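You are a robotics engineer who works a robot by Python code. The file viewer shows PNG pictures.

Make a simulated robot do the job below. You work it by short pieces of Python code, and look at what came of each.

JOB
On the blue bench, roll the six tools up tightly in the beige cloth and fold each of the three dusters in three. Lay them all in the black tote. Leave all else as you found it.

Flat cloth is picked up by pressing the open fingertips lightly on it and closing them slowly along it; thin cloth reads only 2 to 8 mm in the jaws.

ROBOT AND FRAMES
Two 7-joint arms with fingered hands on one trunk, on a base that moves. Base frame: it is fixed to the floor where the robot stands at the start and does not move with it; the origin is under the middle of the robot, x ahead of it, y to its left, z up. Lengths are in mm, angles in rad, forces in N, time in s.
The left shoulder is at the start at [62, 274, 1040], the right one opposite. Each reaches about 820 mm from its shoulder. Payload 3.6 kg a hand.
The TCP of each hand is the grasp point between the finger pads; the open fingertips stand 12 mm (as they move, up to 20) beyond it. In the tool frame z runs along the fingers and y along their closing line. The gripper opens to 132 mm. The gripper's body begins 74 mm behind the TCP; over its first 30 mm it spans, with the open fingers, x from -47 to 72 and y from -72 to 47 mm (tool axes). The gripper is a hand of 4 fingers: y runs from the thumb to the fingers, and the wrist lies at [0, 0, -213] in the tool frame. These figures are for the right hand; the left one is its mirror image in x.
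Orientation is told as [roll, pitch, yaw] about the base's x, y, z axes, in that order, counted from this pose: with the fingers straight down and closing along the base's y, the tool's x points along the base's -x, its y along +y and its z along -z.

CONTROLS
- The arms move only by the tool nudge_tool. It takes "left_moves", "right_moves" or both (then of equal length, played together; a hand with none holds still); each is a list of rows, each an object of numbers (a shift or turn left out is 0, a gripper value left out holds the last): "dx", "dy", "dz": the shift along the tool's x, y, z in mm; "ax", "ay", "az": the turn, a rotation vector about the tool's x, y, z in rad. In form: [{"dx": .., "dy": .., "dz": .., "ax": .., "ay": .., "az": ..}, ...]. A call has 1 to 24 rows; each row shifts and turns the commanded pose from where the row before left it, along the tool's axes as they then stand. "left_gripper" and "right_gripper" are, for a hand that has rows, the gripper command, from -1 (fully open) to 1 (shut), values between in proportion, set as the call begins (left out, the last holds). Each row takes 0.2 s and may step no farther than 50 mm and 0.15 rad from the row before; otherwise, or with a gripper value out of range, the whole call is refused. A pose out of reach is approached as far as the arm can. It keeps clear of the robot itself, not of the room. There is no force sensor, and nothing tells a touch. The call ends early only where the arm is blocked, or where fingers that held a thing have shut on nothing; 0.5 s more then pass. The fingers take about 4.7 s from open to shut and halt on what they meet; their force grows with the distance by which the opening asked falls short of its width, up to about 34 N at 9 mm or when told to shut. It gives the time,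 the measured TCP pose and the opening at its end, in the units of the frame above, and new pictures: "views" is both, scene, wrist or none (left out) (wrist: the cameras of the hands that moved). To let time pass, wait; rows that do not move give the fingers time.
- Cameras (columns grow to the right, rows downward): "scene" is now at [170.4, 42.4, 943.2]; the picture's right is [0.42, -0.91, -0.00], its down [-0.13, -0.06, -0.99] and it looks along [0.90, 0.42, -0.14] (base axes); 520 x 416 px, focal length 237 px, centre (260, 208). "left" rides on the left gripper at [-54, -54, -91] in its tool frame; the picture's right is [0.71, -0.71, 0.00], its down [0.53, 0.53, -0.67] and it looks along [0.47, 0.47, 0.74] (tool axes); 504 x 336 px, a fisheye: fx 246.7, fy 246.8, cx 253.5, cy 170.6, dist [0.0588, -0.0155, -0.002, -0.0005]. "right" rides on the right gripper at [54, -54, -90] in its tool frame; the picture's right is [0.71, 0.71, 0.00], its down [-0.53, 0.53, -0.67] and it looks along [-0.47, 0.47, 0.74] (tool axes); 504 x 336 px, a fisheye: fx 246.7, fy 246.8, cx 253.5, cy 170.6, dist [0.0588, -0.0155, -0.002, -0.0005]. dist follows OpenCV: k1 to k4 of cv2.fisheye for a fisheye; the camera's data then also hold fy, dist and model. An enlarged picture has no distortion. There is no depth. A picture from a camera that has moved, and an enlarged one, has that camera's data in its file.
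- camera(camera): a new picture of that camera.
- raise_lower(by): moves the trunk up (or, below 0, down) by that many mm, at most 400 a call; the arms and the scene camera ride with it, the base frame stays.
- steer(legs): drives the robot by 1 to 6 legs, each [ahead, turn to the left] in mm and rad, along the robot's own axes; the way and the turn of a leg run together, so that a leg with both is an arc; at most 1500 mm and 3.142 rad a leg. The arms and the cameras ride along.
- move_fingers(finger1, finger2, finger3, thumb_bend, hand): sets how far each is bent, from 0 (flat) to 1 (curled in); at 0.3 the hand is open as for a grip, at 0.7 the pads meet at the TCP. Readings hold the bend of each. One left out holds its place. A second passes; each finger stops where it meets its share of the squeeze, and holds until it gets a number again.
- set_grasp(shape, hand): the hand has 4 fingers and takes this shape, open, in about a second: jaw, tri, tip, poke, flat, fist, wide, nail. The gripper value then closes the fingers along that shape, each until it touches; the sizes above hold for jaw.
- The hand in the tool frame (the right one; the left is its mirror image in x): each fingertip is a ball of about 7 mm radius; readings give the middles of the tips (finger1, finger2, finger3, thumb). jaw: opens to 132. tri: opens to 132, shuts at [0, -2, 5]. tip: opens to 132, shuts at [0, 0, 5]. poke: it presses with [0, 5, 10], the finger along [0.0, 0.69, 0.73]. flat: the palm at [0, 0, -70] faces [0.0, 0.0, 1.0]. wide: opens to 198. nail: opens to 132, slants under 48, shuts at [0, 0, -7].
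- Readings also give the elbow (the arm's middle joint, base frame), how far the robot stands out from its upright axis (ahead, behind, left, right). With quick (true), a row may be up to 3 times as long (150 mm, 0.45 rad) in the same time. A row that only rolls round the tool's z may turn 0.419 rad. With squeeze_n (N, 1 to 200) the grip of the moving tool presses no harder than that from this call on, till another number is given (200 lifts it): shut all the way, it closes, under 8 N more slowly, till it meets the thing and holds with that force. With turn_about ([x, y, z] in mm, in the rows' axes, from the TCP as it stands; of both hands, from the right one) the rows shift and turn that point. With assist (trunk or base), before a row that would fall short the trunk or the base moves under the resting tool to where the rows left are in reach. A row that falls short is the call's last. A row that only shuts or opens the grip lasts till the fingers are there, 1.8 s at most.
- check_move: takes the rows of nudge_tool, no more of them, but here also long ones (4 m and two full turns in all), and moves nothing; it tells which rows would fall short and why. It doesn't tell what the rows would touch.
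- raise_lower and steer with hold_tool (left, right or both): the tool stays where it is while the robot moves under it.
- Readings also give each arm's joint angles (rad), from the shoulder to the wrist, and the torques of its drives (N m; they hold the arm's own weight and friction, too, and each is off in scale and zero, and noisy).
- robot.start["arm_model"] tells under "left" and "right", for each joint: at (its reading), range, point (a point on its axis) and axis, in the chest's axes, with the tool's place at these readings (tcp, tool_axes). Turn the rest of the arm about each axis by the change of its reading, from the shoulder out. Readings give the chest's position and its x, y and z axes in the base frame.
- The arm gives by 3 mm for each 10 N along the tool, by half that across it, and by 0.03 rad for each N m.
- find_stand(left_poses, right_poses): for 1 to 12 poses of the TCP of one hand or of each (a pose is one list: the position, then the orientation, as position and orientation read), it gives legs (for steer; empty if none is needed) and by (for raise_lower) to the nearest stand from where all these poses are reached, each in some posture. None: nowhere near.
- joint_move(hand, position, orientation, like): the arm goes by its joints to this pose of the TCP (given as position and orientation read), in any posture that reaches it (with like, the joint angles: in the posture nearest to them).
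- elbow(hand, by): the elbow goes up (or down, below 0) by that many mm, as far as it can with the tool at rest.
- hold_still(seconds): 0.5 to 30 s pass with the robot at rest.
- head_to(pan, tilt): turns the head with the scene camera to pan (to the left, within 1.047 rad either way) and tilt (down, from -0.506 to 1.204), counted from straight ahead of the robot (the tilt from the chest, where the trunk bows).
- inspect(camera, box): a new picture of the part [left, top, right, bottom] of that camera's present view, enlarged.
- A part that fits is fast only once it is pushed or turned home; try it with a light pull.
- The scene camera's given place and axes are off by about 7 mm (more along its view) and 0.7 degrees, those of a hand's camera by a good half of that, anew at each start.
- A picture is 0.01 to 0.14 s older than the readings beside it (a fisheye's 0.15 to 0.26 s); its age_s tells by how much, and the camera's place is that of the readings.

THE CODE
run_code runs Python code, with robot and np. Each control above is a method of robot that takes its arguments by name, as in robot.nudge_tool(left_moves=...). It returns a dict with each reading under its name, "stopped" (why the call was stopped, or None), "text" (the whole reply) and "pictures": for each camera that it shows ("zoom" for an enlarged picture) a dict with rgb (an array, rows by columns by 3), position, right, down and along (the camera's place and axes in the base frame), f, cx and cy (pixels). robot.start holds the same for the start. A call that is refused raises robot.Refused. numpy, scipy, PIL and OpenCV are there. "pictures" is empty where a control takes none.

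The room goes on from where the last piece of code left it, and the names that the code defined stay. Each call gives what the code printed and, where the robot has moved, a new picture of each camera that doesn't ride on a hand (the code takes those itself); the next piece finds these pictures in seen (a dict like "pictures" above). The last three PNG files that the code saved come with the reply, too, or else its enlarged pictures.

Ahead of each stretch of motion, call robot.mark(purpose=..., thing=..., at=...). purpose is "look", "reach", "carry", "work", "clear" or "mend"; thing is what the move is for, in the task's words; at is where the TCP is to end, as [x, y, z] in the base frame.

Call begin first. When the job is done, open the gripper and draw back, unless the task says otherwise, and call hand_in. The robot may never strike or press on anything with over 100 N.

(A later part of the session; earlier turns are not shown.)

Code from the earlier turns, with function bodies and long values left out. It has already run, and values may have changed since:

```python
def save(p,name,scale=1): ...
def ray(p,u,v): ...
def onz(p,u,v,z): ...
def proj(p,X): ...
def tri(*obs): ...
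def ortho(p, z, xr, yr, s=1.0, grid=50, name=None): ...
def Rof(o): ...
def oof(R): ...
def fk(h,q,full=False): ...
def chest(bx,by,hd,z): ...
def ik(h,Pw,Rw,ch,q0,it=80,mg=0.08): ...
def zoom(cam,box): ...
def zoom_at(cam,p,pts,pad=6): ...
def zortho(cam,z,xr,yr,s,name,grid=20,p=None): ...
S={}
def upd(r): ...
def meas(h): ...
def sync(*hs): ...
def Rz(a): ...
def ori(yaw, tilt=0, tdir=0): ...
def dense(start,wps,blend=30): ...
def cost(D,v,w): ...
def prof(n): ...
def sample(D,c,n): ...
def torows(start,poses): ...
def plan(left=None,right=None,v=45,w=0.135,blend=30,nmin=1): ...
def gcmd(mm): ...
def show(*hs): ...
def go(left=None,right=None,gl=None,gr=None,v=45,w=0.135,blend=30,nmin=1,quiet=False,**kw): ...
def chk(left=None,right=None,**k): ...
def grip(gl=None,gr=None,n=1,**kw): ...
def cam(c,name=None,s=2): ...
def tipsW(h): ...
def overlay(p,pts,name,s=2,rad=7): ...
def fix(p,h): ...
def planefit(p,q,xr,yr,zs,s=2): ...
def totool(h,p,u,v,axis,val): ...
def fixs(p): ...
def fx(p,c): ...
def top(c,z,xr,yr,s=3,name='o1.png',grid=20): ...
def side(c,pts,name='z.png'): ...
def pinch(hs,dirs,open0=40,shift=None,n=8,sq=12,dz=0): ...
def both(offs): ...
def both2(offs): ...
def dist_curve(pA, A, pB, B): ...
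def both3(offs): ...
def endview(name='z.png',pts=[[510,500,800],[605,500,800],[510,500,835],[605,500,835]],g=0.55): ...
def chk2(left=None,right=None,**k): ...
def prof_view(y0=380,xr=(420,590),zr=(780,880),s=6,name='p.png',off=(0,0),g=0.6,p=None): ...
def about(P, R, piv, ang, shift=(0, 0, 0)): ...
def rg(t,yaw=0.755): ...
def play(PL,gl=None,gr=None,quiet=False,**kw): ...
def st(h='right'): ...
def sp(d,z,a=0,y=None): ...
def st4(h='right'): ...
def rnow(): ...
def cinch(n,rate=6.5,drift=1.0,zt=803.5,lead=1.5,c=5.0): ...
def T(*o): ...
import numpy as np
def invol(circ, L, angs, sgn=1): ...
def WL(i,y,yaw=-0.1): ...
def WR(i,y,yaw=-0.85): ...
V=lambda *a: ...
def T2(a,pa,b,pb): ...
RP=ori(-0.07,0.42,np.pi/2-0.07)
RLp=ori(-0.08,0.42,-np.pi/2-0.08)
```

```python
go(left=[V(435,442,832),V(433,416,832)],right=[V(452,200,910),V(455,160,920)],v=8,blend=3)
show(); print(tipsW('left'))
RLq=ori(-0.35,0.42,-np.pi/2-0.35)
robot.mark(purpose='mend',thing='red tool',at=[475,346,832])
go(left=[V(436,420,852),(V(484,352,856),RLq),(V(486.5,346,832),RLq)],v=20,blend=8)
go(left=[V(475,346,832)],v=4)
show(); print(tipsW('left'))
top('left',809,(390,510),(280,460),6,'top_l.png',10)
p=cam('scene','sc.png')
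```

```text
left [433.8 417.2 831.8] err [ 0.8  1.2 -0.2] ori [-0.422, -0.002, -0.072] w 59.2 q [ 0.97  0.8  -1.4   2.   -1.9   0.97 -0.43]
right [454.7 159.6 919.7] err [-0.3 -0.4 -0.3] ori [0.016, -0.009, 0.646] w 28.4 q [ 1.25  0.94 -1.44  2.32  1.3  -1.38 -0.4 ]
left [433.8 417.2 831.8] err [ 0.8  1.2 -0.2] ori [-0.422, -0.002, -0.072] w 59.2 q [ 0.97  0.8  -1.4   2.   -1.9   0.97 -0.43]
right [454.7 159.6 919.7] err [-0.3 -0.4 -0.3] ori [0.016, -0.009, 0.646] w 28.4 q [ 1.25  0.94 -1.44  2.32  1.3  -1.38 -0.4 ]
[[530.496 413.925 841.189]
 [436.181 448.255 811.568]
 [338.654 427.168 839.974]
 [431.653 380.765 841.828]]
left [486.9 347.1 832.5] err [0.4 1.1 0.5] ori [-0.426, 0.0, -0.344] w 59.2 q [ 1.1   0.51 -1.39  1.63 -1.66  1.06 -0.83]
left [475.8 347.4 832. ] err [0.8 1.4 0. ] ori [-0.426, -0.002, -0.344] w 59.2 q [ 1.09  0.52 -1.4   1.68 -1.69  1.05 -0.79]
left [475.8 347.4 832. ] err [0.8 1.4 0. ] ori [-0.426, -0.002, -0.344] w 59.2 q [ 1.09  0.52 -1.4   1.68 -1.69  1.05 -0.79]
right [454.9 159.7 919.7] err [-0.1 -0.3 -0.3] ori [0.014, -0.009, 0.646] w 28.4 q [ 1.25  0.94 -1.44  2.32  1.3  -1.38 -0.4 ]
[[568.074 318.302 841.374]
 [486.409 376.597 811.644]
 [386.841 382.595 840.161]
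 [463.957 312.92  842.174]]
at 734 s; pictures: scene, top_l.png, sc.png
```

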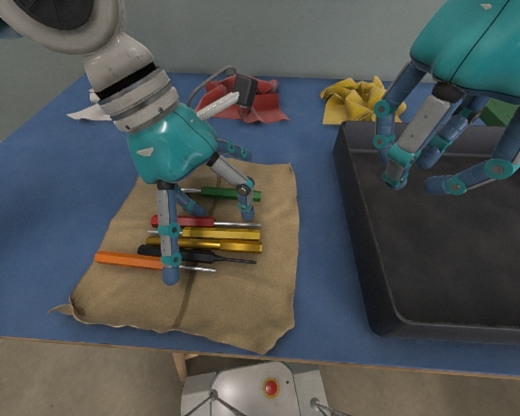

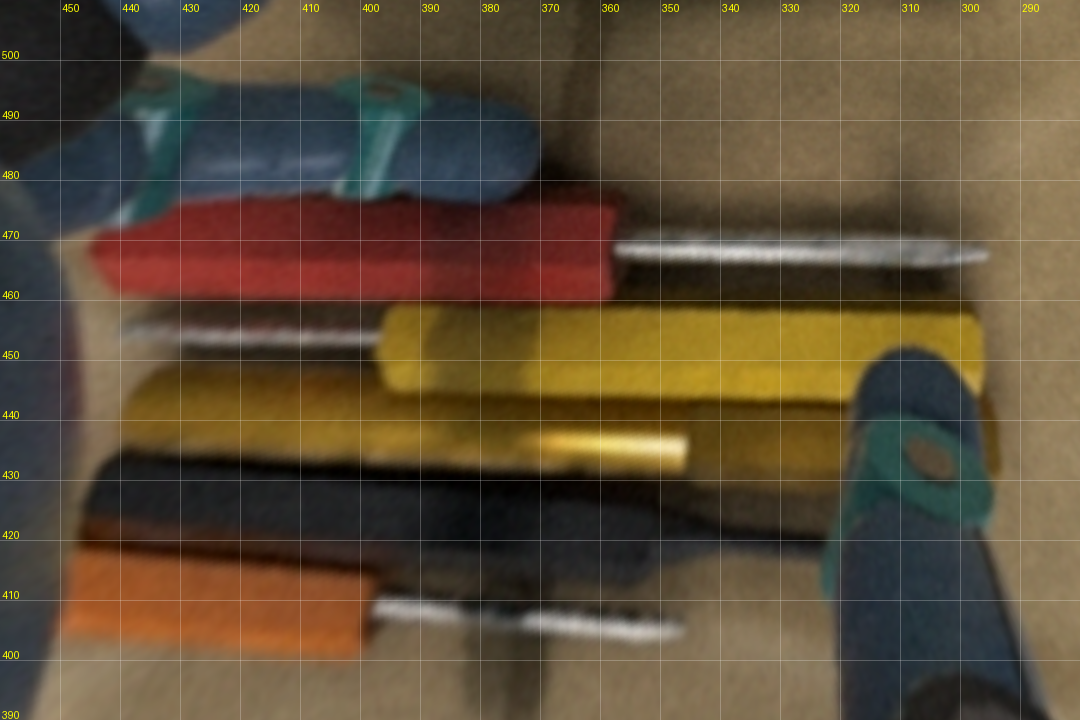

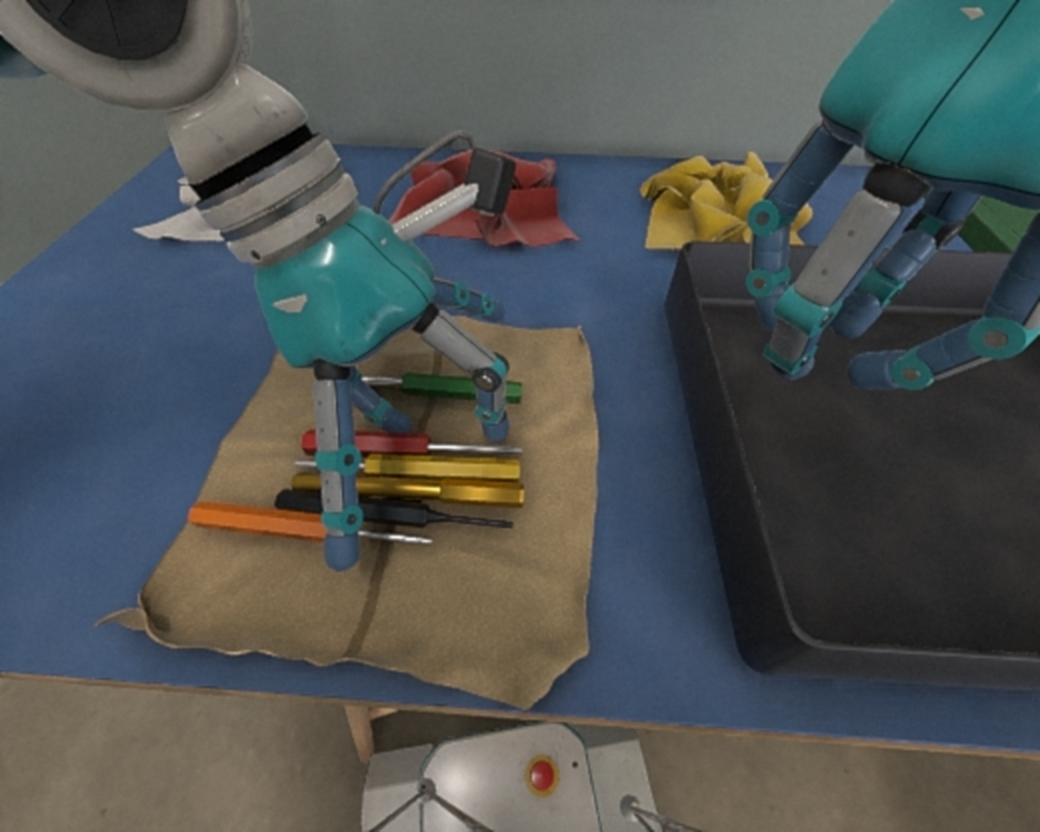

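```python
robot.mark(purpose='mend',thing='orange tool',at=[426,467,812])
go(left=[V(480,348,860),(V(450,520,900),ori(0.1,0.2,-np.pi/2)),(V(420,680,900),ori(0.35))],right=[V(455,165,920),(V(440,330,900),ori(0.68)),(V(427,466,845),ori(0.695))],gl=26,gr=29,v=45,blend=15)
show(); print(tipsW('right'))
top('right',805,(380,500),(380,520),6,'top_r.png',10)
top('scene',808,(390,560),(210,510),3.3,'top_s.png',20)
```

```text
left [419.8 680.8 899.7] err [-0.2  0.8 -0.3] ori [-0.003, 0.0, 0.356] w 26.0 q [ 1.07  1.43 -1.41  2.17 -1.76  1.18 -0.37]
right [428.4 460.4 846.7] err [ 1.4 -5.6  1.7] ori [-0.005, -0.003, 0.69] w 28.4 q [ 1.36 -0.11 -1.48  1.24  1.3  -1.37 -0.47]
left [419.8 680.8 899.7] err [-0.2  0.8 -0.3] ori [-0.003, 0.0, 0.356] w 26.0 q [ 1.07  1.43 -1.41  2.17 -1.76  1.18 -0.37]
right [428.4 460.4 846.7] err [ 1.4 -5.6  1.7] ori [-0.005, -0.003, 0.69] w 28.4 q [ 1.36 -0.11 -1.48  1.24  1.3  -1.37 -0.47]
[[411.984 446.692 842.036]
 [415.416 476.624 842.197]
 [444.442 473.349 841.763]
 [441.284 444.029 841.303]]
at 736 s; pictures: scene, top_r.png, top_s.png
```

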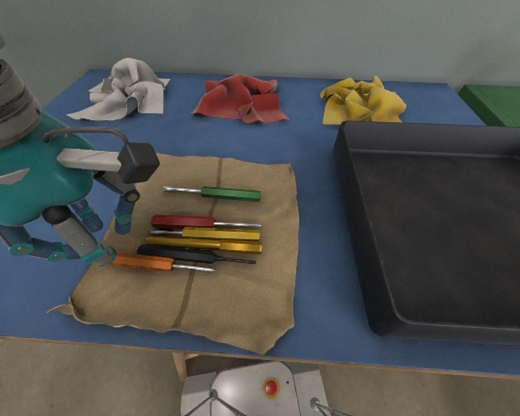

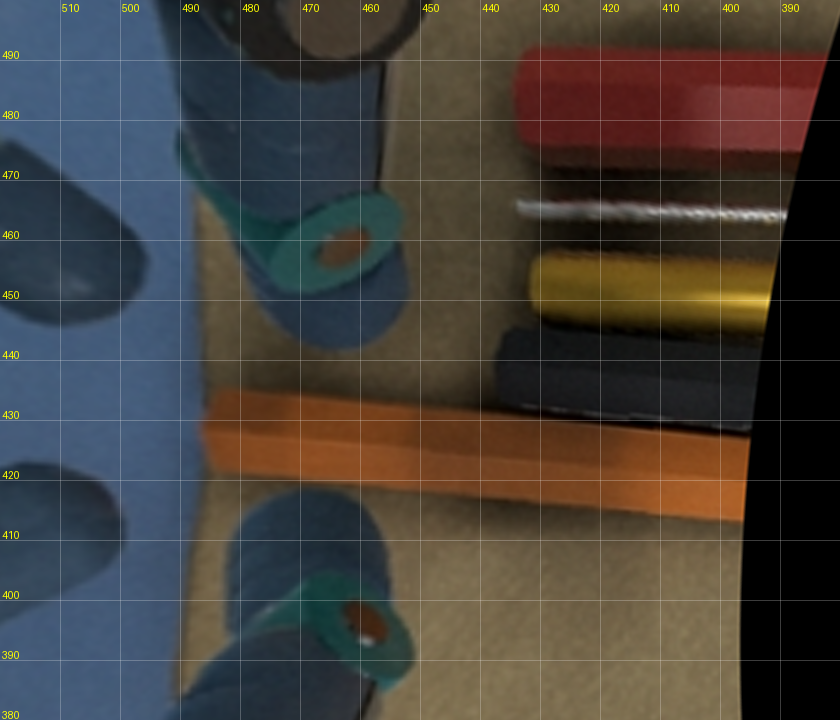

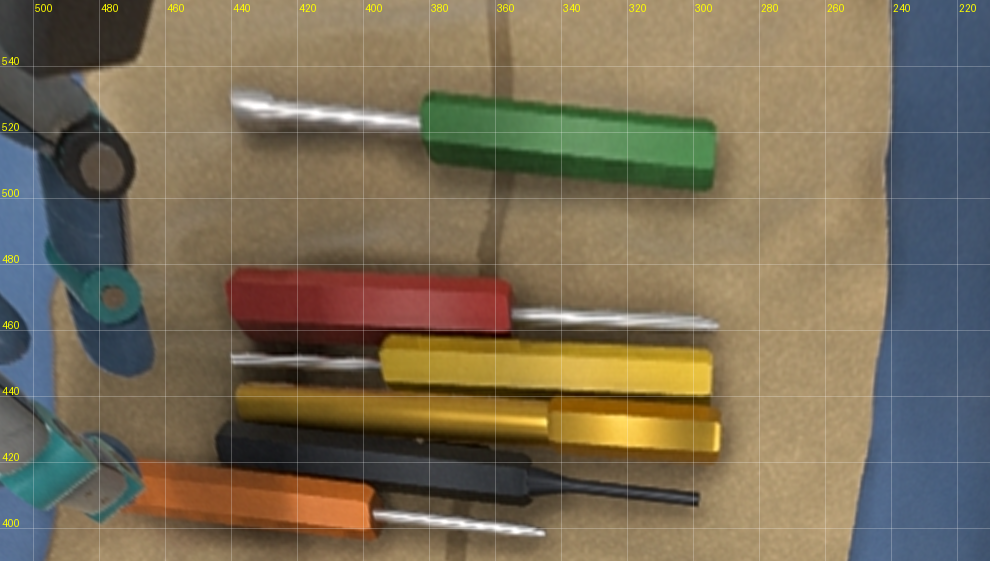

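```python
sync()
for y in (455,460,464):
    print(y,chk2(None,[(V(426.5,y,830),ori(0.695)),(V(426.5,y,811.5),ori(0.695))]))
print(S['right_elbow'] if 'right_elbow' in S else [k for k in S])
```

```text
455 right hand would fall short: row 2 (row 2: the arm would meet the robot's body; short by 6.0 mm and 0.0 rad; the last pose is in reach with the trunk moved by -50.0 mm; with assist the robot looks for a place from which the rows are in reach)
460 right hand would fall short: row 1, 2 (row 1: the arm would meet the robot's body; short by 16.0 mm and 0.0 rad; the last pose is in reach with the trunk moved by -50.0 mm; with assist the robot looks for a place from which the rows are in reach)
464 right hand would fall short: row 1, 2 (row 1: the arm would meet the robot's body; short by 19.0 mm and 0.0 rad; the last pose is in reach with the trunk moved by -50.0 mm; with assist the robot looks for a place from which the rows are in reach)
[460.0, 181.1, 1126.0]
at 736 s; pictures: scene
```

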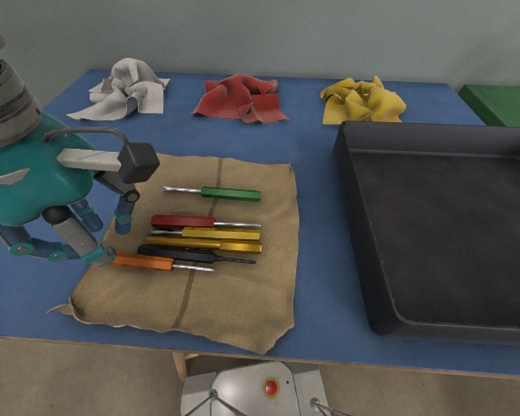

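```python
robot.mark(purpose='mend',thing='green tool',at=[528,345,812])
upd(robot.set_grasp(shape='jaw',hand='left'))
go(right=[V(450,430,862),(V(528,347,845),ori(0.69))],left=[(V(425,640,895),ori(0.55)),(V(425,610,890),ori(0.697))],gr=33,gl=29,v=22,blend=15)
show(); print(tipsW('right'))
top('right',805,(410,560),(280,450),6,'top_r.png',10)
```

```text
left [424.4 610.4 890.1] err [-0.6  0.4  0.1] ori [0.003, -0.004, 0.694] w 30.4 q [ 1.07  1.23 -1.38  2.21 -1.86  1.29  0.22]
right [528.3 347.3 844.5] err [ 0.3  0.3 -0.5] ori [0.009, 0.001, 0.689] w 32.2 q [ 1.31  0.29 -1.48  1.46  1.33 -1.32 -0.65]
left [424.4 610.4 890.1] err [-0.6  0.4  0.1] ori [0.003, -0.004, 0.694] w 30.4 q [ 1.07  1.23 -1.38  2.21 -1.86  1.29  0.22]
right [528.3 347.3 844.5] err [ 0.3  0.3 -0.5] ori [0.009, 0.001, 0.689] w 32.2 q [ 1.31  0.29 -1.48  1.46  1.33 -1.32 -0.65]
[[510.041 332.969 839.328]
 [513.731 364.509 839.503]
 [545.405 362.23  838.983]
 [542.886 329.582 838.793]]
at 739 s; pictures: scene, top_r.png
```

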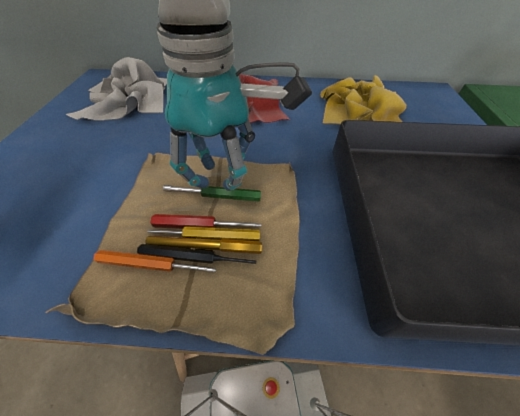

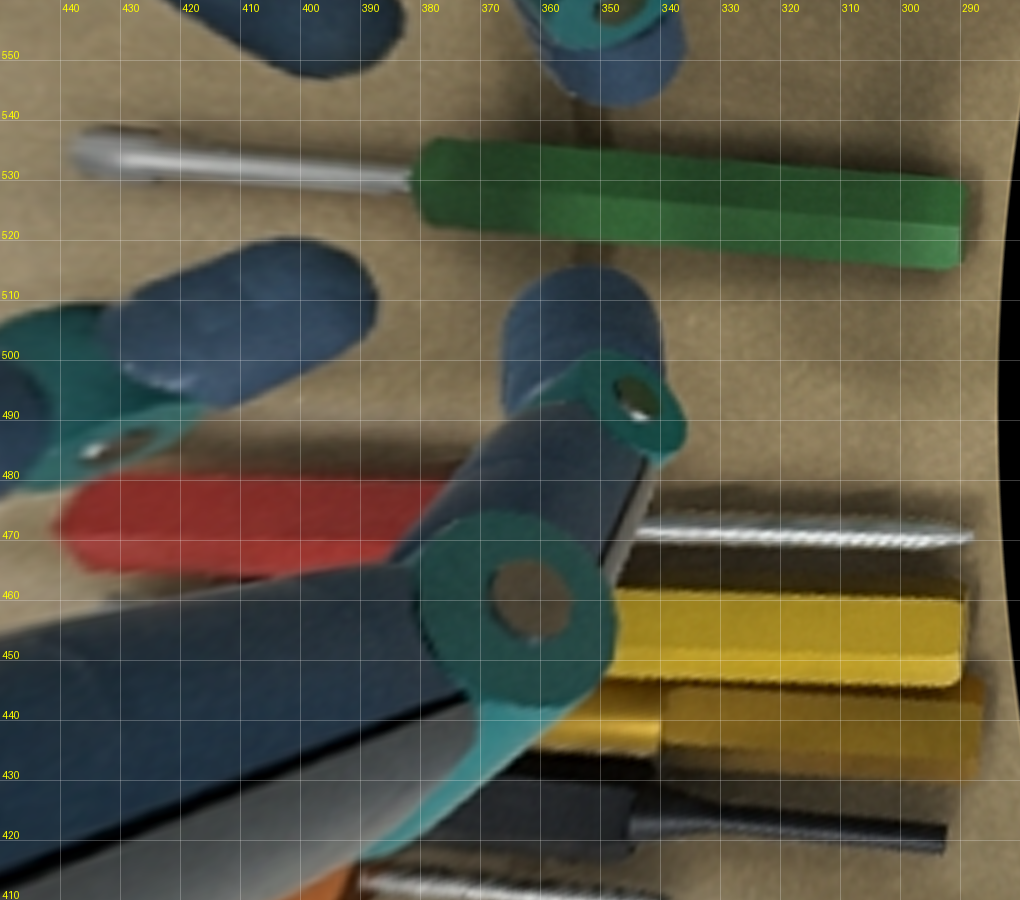

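```python
go(right=[(V(527.3,349,825),ori(0.70)),(V(527.3,349,812.3),ori(0.70))],v=12,blend=0)
grip(gr=0,n=4,squeeze_n=14)
go(right=[V(527,349,828),V(510,349,842)],v=12,blend=6)
show(); print(tipsW('right'))
if S['right_opening']>14 if 'right_opening' in S else True:
    go(right=[(V(460,350,842),ori(0.735)),(V(448.5,350,836),ori(0.74)),(V(448.5,350,829),ori(0.74))],v=20,blend=6)
show()
pr=cam('right','r.png')
top('right',815,(410,500),(280,450),6,'top_r.png',10)
p=cam('scene','sc.png')
```

```text
right [527.  349.8 812.2] err [-0.3  0.8 -0.1] ori [0.007, 0.002, 0.7] w 32.2 q [ 1.26  0.25 -1.52  1.38  1.29 -1.28 -0.69]
right [527.7 350.  813. ] err [0.4 1.  0.7] ori [0.009, 0.0, 0.7] w 19.8 q [ 1.26  0.25 -1.51  1.38  1.29 -1.28 -0.69]
right [510.7 349.9 841.9] err [ 0.7  0.9 -0.1] ori [0.009, 0.002, 0.698] w 19.6 q [ 1.3   0.28 -1.49  1.51  1.3  -1.33 -0.61]
left [424.2 610.4 889.9] err [-0.8  0.4 -0.1] ori [0.003, -0.004, 0.694] w 28.8 q [ 1.07  1.23 -1.39  2.21 -1.86  1.29  0.22]
right [510.7 349.9 841.9] err [ 0.7  0.9 -0.1] ori [0.009, 0.002, 0.698] w 19.6 q [ 1.3   0.28 -1.49  1.51  1.3  -1.33 -0.61]
[[499.007 340.017 837.13 ]
 [501.338 360.892 837.73 ]
 [522.66  359.592 837.567]
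 [519.552 339.49  837.877]]
right [448.9 350.6 829.1] err [0.4 0.6 0.1] ori [0.007, -0.001, 0.74] w 18.8 q [ 1.26  0.25 -1.54  1.66  1.22 -1.35 -0.45]
left [424.2 610.3 889.9] err [-0.8  0.3 -0.1] ori [0.003, -0.004, 0.694] w 28.8 q [ 1.07  1.23 -1.39  2.21 -1.86  1.29  0.22]
right [448.9 350.6 829.1] err [0.4 0.6 0.1] ori [0.007, -0.001, 0.74] w 18.8 q [ 1.26  0.25 -1.54  1.66  1.22 -1.35 -0.45]
at 745 s; pictures: scene, r.png, top_r.png, sc.png
```

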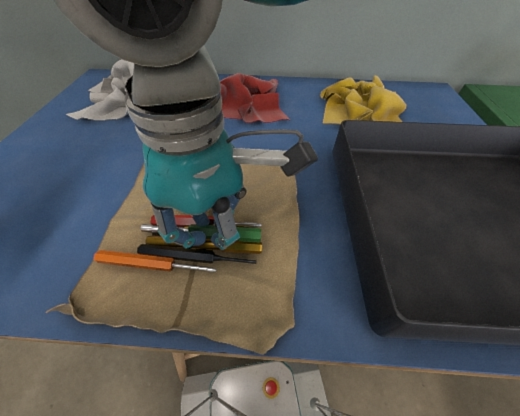

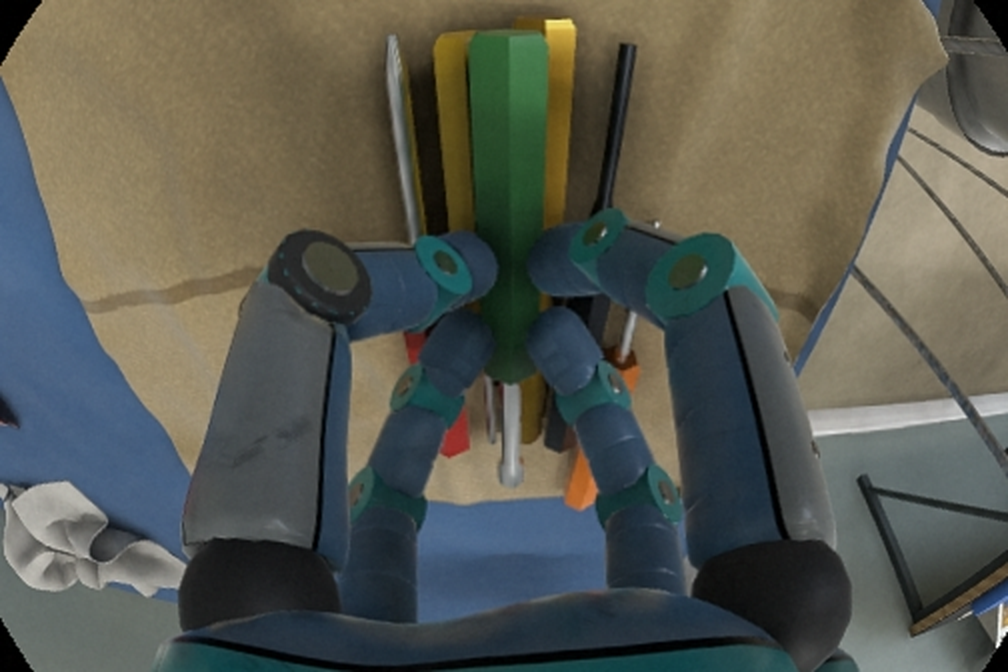

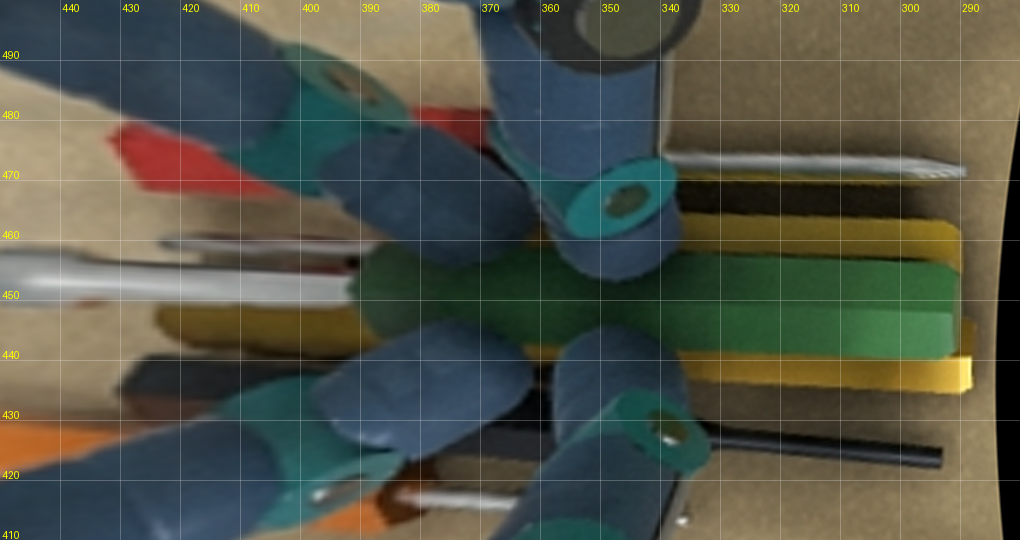

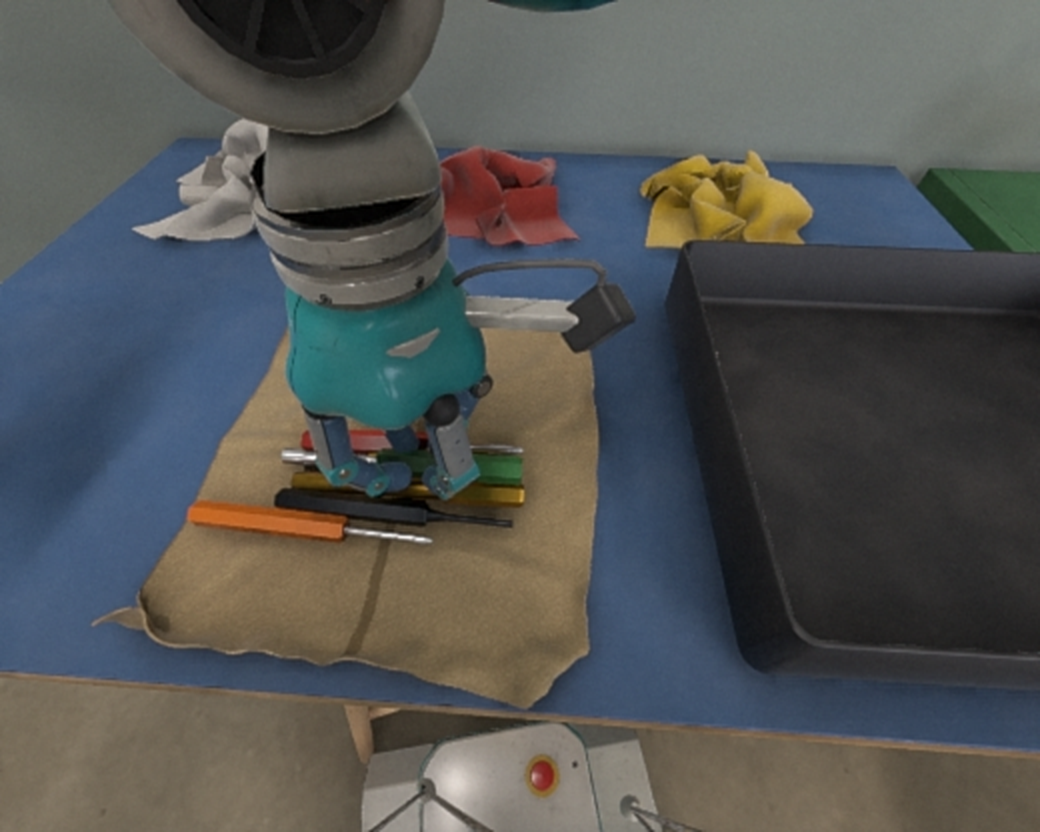

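```python
go(right=[V(448.8,350,826)],v=5)
grip(gr=27,n=2)
robot.mark(purpose='mend',thing='orange tool',at=[420,470,816])
go(right=[V(448.8,350,848),(V(430,280,885),ori(0.4)),(V(400,215,905),ori(0.0))],left=[V(425,605,890),V(422,520,875),V(420,472,845)],v=30,blend=12)
show(); print(tipsW('left'))
top('left',809,(380,500),(380,520),6,'top_l.png',10)
p=cam('scene','sc.png')
```

```text
right [448.9 351.1 826.7] err [0.1 1.1 0.7] ori [0.007, -0.001, 0.74] w 18.0 q [ 1.26  0.24 -1.54  1.66  1.21 -1.34 -0.45]
right [448.7 351.1 826.5] err [-0.1  1.1  0.5] ori [0.007, -0.001, 0.74] w 27.2 q [ 1.26  0.24 -1.54  1.66  1.21 -1.34 -0.45]
left [418.8 472.2 844.5] err [-1.2  0.2 -0.5] ori [0.005, -0.004, 0.696] w 28.8 q [ 1.08  0.76 -1.46  2.12 -2.03  1.41  0.58]
right [400.4 215.5 905.1] err [0.4 0.5 0.1] ori [0.007, 0.004, -0.002] w 26.2 q [ 1.2   0.66 -1.42  2.32  1.21 -1.53  0.48]
left [418.8 472.2 844.5] err [-1.2  0.2 -0.5] ori [0.005, -0.004, 0.696] w 28.8 q [ 1.08  0.76 -1.46  2.12 -2.03  1.41  0.58]
right [400.4 215.5 905.1] err [0.4 0.5 0.1] ori [0.007, 0.004, -0.002] w 26.2 q [ 1.2   0.66 -1.42  2.32  1.21 -1.53  0.48]
[[434.582 485.936 840.086]
 [404.412 489.142 839.21 ]
 [403.003 459.168 839.019]
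 [431.982 456.14  839.695]]
at 750 s; pictures: scene, top_l.png, sc.png
```

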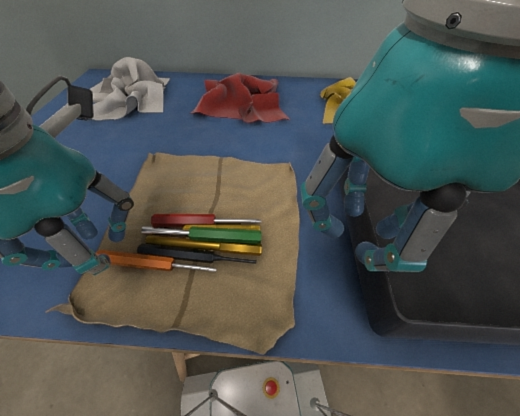

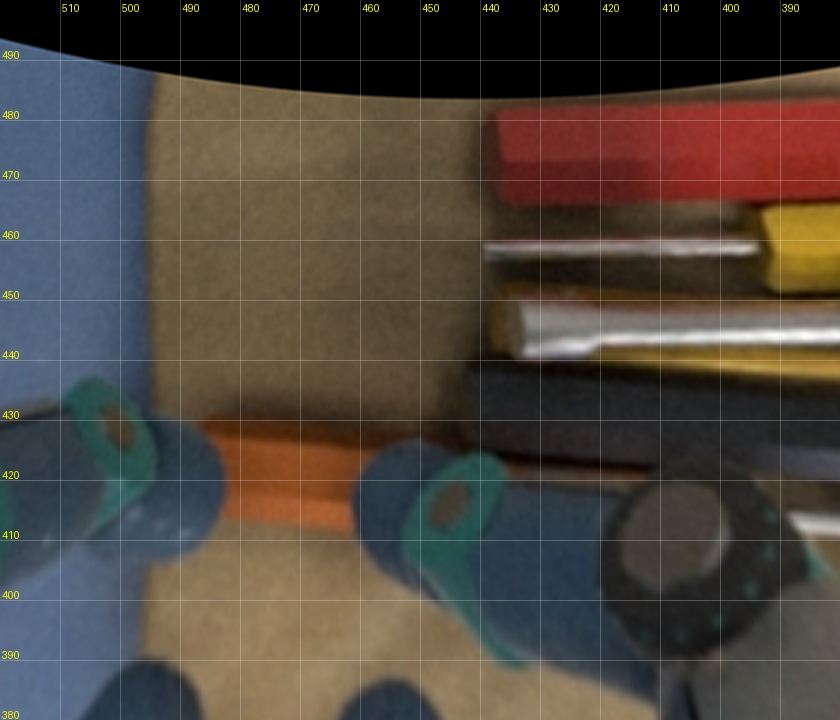

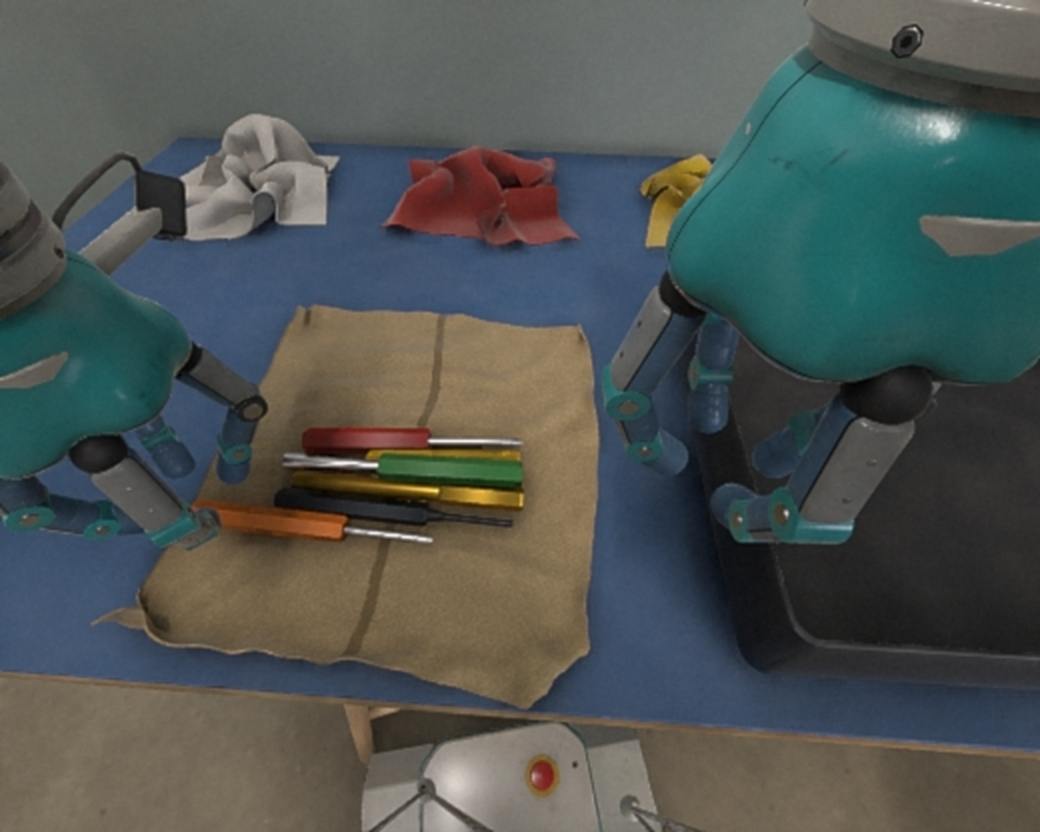

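```python
go(left=[V(421,475,828),V(421,475,816)],v=10,blend=0)
show()
grip(gl=0,n=4,squeeze_n=16)
go(left=[V(419,476,824),V(417,476,840)],v=8,blend=4)
show(); print(tipsW('left'))
p=cam('scene','sc.png')
```

```text
left [420.  475.4 816. ] err [-1.   0.4  0. ] ori [0.005, -0.004, 0.696] w 28.8 q [ 1.04  0.74 -1.49  2.06 -2.08  1.36  0.55]
left [420.  475.4 816. ] err [-1.   0.4  0. ] ori [0.005, -0.004, 0.696] w 28.8 q [ 1.04  0.74 -1.49  2.06 -2.08  1.36  0.55]
right [400.5 215.8 905. ] err [0.5 0.8 0. ] ori [0.005, 0.004, 0.002] w 26.2 q [ 1.2   0.66 -1.42  2.32  1.21 -1.53  0.48]
left [420.3 475.1 817.2] err [-0.7  0.1  1.2] ori [0.004, -0.004, 0.695] w 19.2 q [ 1.04  0.74 -1.49  2.06 -2.08  1.36  0.55]
left [416.1 476.7 840.3] err [-0.9  0.7  0.3] ori [0.004, -0.004, 0.695] w 19.0 q [ 1.07  0.77 -1.46  2.12 -2.04  1.4   0.57]
left [416.1 476.7 840.3] err [-0.9  0.7  0.3] ori [0.004, -0.004, 0.695] w 19.0 q [ 1.07  0.77 -1.46  2.12 -2.04  1.4   0.57]
right [400.5 215.8 905. ] err [0.5 0.8 0. ] ori [0.005, 0.004, 0.002] w 26.2 q [ 1.2   0.66 -1.42  2.32  1.21 -1.53  0.48]
[[426.01  484.201 836.647]
 [407.278 485.899 836.647]
 [405.337 466.834 836.439]
 [424.491 466.654 837.448]]
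at 754 s; pictures: scene, sc.png
```

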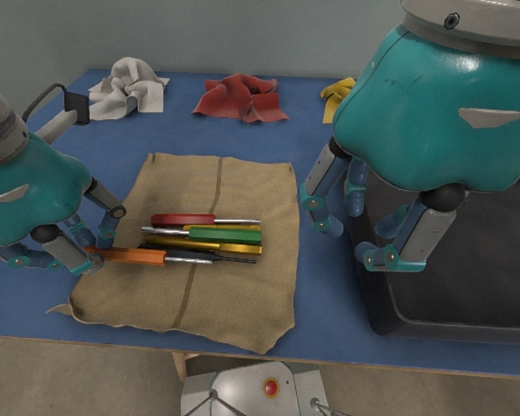

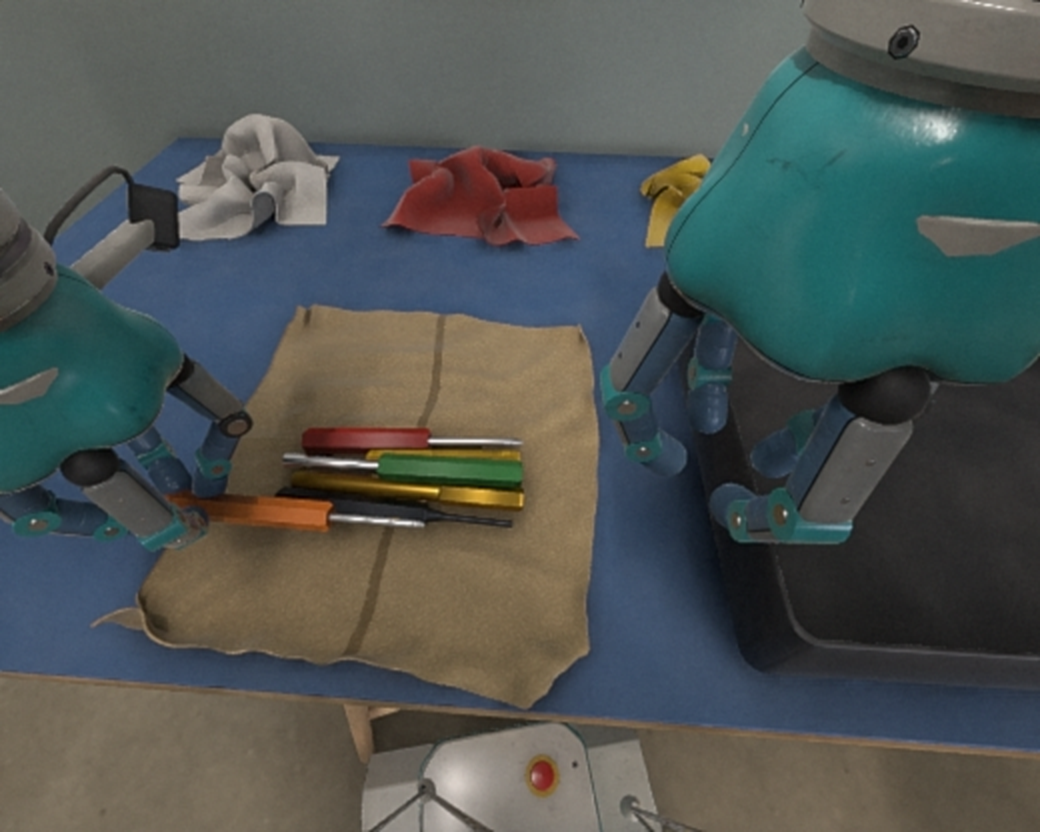

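```python
from scipy.spatial.transform import Rotation as Rot_
ax_=V(np.sin(0.088),np.cos(0.088),0)
RO=Rot_.from_rotvec([0,0,0.028]).as_matrix()@Rot_.from_rotvec([0.075,0,0]).as_matrix()@Rot_.from_rotvec(-0.4*ax_).as_matrix()@ori(0.697)
robot.mark(purpose='mend',thing='orange tool',at=[436,428,837])
Lp=[(V(425,450,850),RO),(V(436.3,428,848),RO),(V(436.3,428,838),RO)]
print(chk2(Lp,None))
go(left=Lp,v=15,blend=5)
show(); print(tipsW('left'))
top('left',826,(390,490),(290,470),6,'top_l.png',10)
z1=side('scene',[V(410,280,795),V(490,460,840)],'z1.png')
```

```text
every row is in reach
left [435.1 428.2 837.7] err [-1.2  0.2 -0.3] ori [-0.225, -0.328, 0.74] w 18.8 q [ 1.05  0.57 -1.58  2.2  -2.55  1.57  0.88]
left [435.1 428.2 837.7] err [-1.2  0.2 -0.3] ori [-0.225, -0.328, 0.74] w 18.8 q [ 1.05  0.57 -1.58  2.2  -2.55  1.57  0.88]
right [400.4 215.8 905. ] err [0.4 0.8 0. ] ori [0.005, 0.004, 0.002] w 26.2 q [ 1.2   0.66 -1.42  2.32  1.21 -1.53  0.48]
[[445.546 435.828 838.407]
 [428.212 437.557 831.313]
 [426.769 418.521 829.638]
 [444.086 418.267 837.883]]
at 756 s; pictures: scene, top_l.png, z1.png
```

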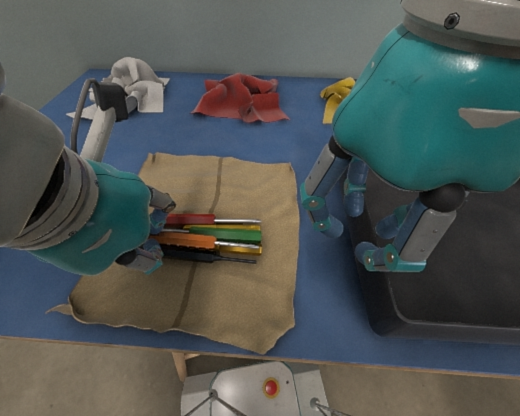

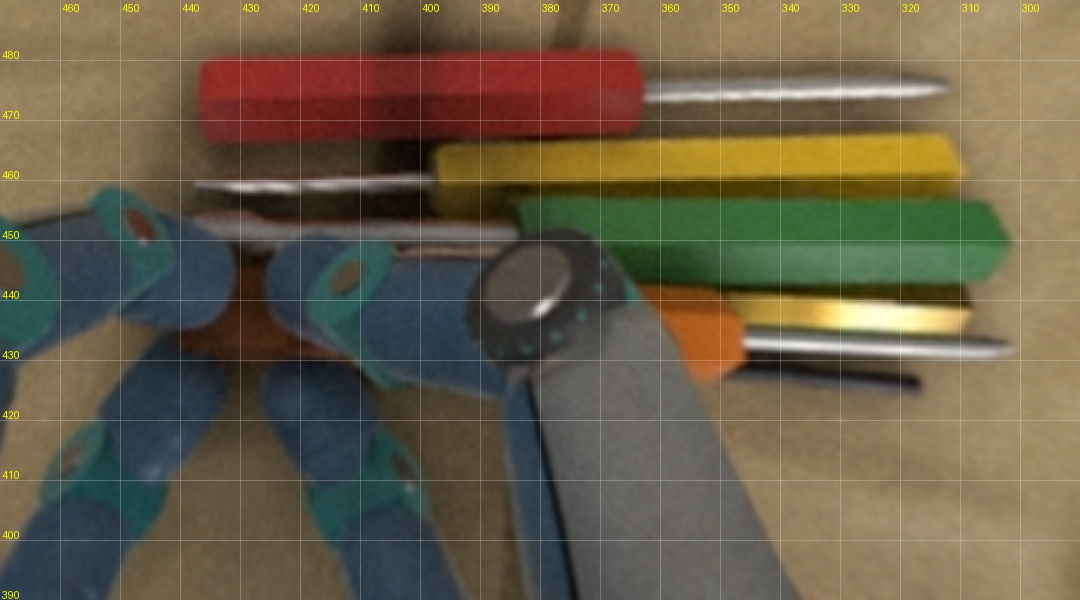

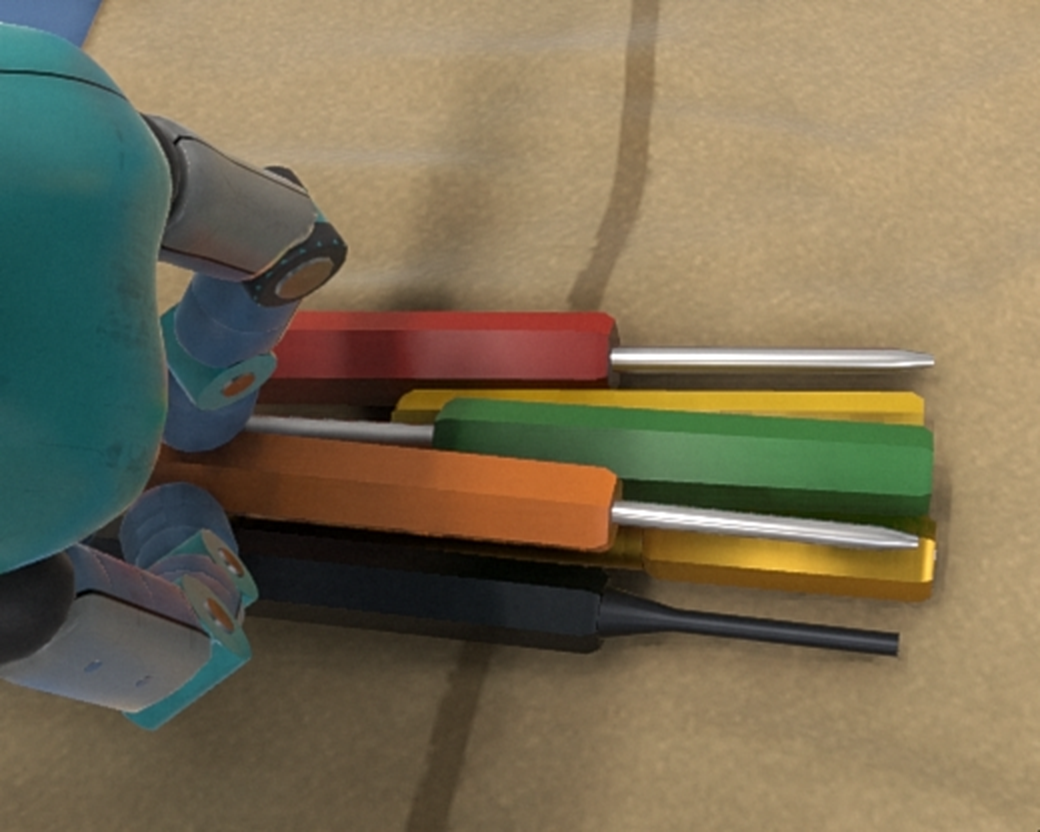

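```python
go(left=[V(437.5,428,835)],v=5)
grip(gl=27,n=2)
robot.mark(purpose='clear',thing='tools',at=[380,520,880])
go(left=[V(434,432,860),(V(390,520,885),ori(0.35))],v=25,blend=10)
upd(robot.set_grasp(shape='tip',hand='left'))
upd(robot.set_grasp(shape='tip',hand='right'))
show()
p=cam('scene','sc.png')
top('scene',808,(290,640),(210,550),3,'top_s.png',20)
pl=cam('left','l.png')
```

```text
left [436.4 428.4 835.3] err [-1.1  0.4  0.3] ori [-0.225, -0.328, 0.74] w 18.8 q [ 1.05  0.57 -1.58  2.19 -2.56  1.56  0.88]
left [436.5 428.4 835.3] err [-1.   0.4  0.3] ori [-0.225, -0.328, 0.74] w 26.4 q [ 1.05  0.57 -1.58  2.19 -2.56  1.56  0.88]
left [388.6 519.9 885.5] err [-1.4 -0.1  0.5] ori [-0.003, -0.002, 0.345] w 26.4 q [ 1.18  0.99 -1.52  2.33 -1.96  1.33  0.25]
left [388.7 519.9 885.2] err [-1.3 -0.1  0.2] ori [-0.003, -0.004, 0.347] w 131.2 q [ 1.18  0.99 -1.52  2.33 -1.96  1.33  0.25]
right [400.4 215.7 905. ] err [0.4 0.7 0. ] ori [0.005, 0.004, 0.002] w 131.2 q [ 1.2   0.66 -1.42  2.32  1.21 -1.53  0.48]
at 762 s; pictures: scene, sc.png, top_s.png, l.png
```

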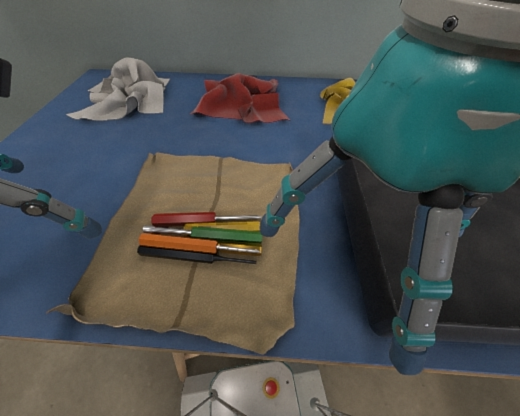

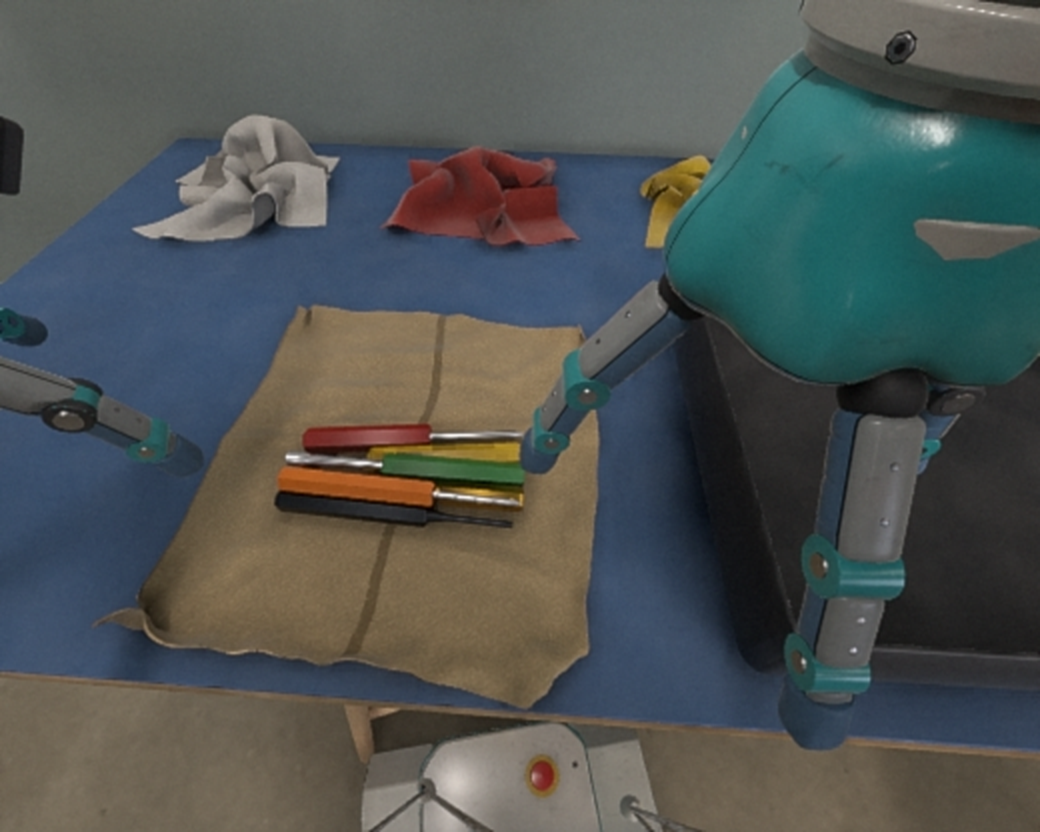

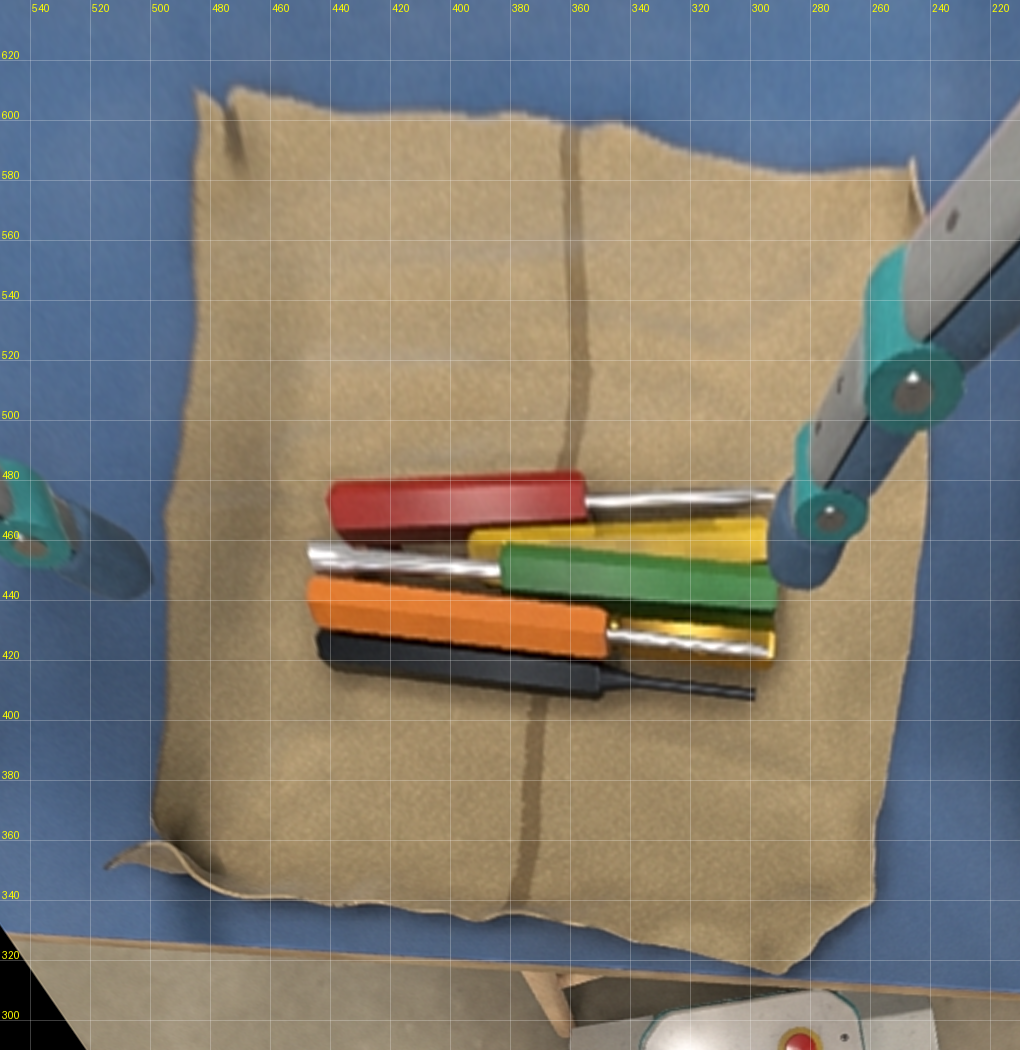

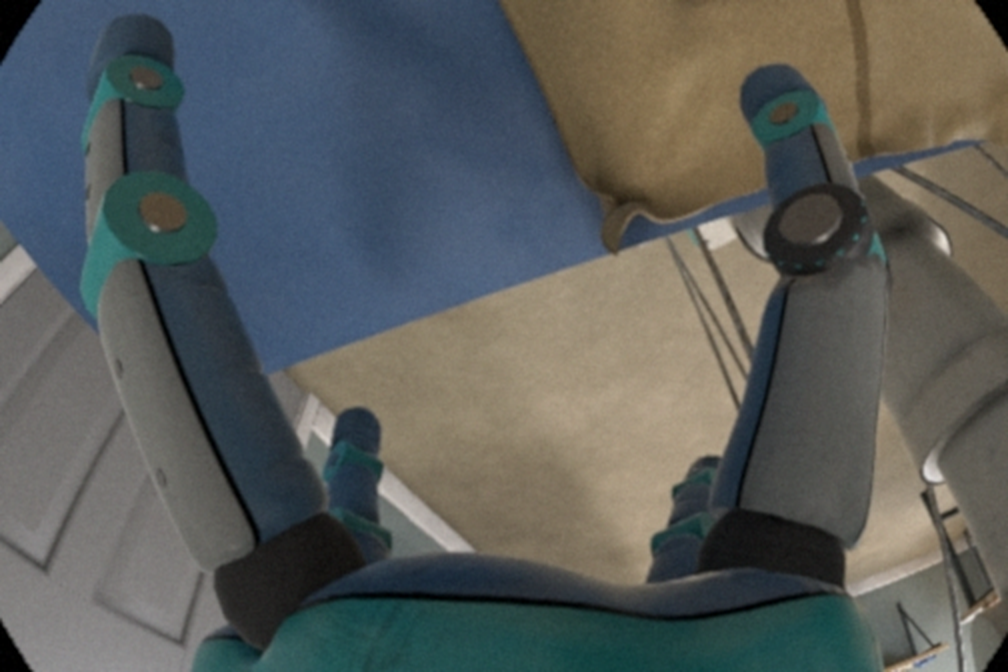

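```python
sync()
robot.mark(purpose='reach',thing='beige cloth',at=[345,278,809])
Lp=[(V(365,497,855),ori(0.35))]
Rp=[(V(370,255,885),ori(-0.3)),(V(346,278,848),ori(-0.6))]
print(chk2(Lp,Rp+[(V(344,278,809),ori(-0.6))]))
go(left=Lp,right=Rp,gl=26,gr=28,v=14,blend=15)
show()
top('left',812,(320,420),(450,550),7,'top_l.png',10)
top('right',799,(305,405),(230,330),7,'top_r.png',10)
z3=side('left',[V(340,470,800),V(385,525,825)],'z3.png'); z3f=fix(z3,'left')
```

```text
every row is in reach
left [365.4 497.4 854.9] err [ 0.4  0.4 -0.1] ori [0.002, 0.005, 0.347] w 26.0 q [ 1.12  0.88 -1.57  2.33 -2.08  1.36  0.36]
right [346.  277.7 847.6] err [ 0.  -0.3 -0.4] ori [0.0, -0.005, -0.601] w 27.8 q [ 1.04  0.34 -1.49  2.15  1.   -1.63  1.18]
left [365.4 497.4 854.9] err [ 0.4  0.4 -0.1] ori [0.002, 0.005, 0.347] w 26.0 q [ 1.12  0.88 -1.57  2.33 -2.08  1.36  0.36]
right [346.  277.7 847.6] err [ 0.  -0.3 -0.4] ori [0.0, -0.005, -0.601] w 27.8 q [ 1.04  0.34 -1.49  2.15  1.   -1.63  1.18]
at 764 s; pictures: scene, top_l.png, top_r.png, z3.png
```

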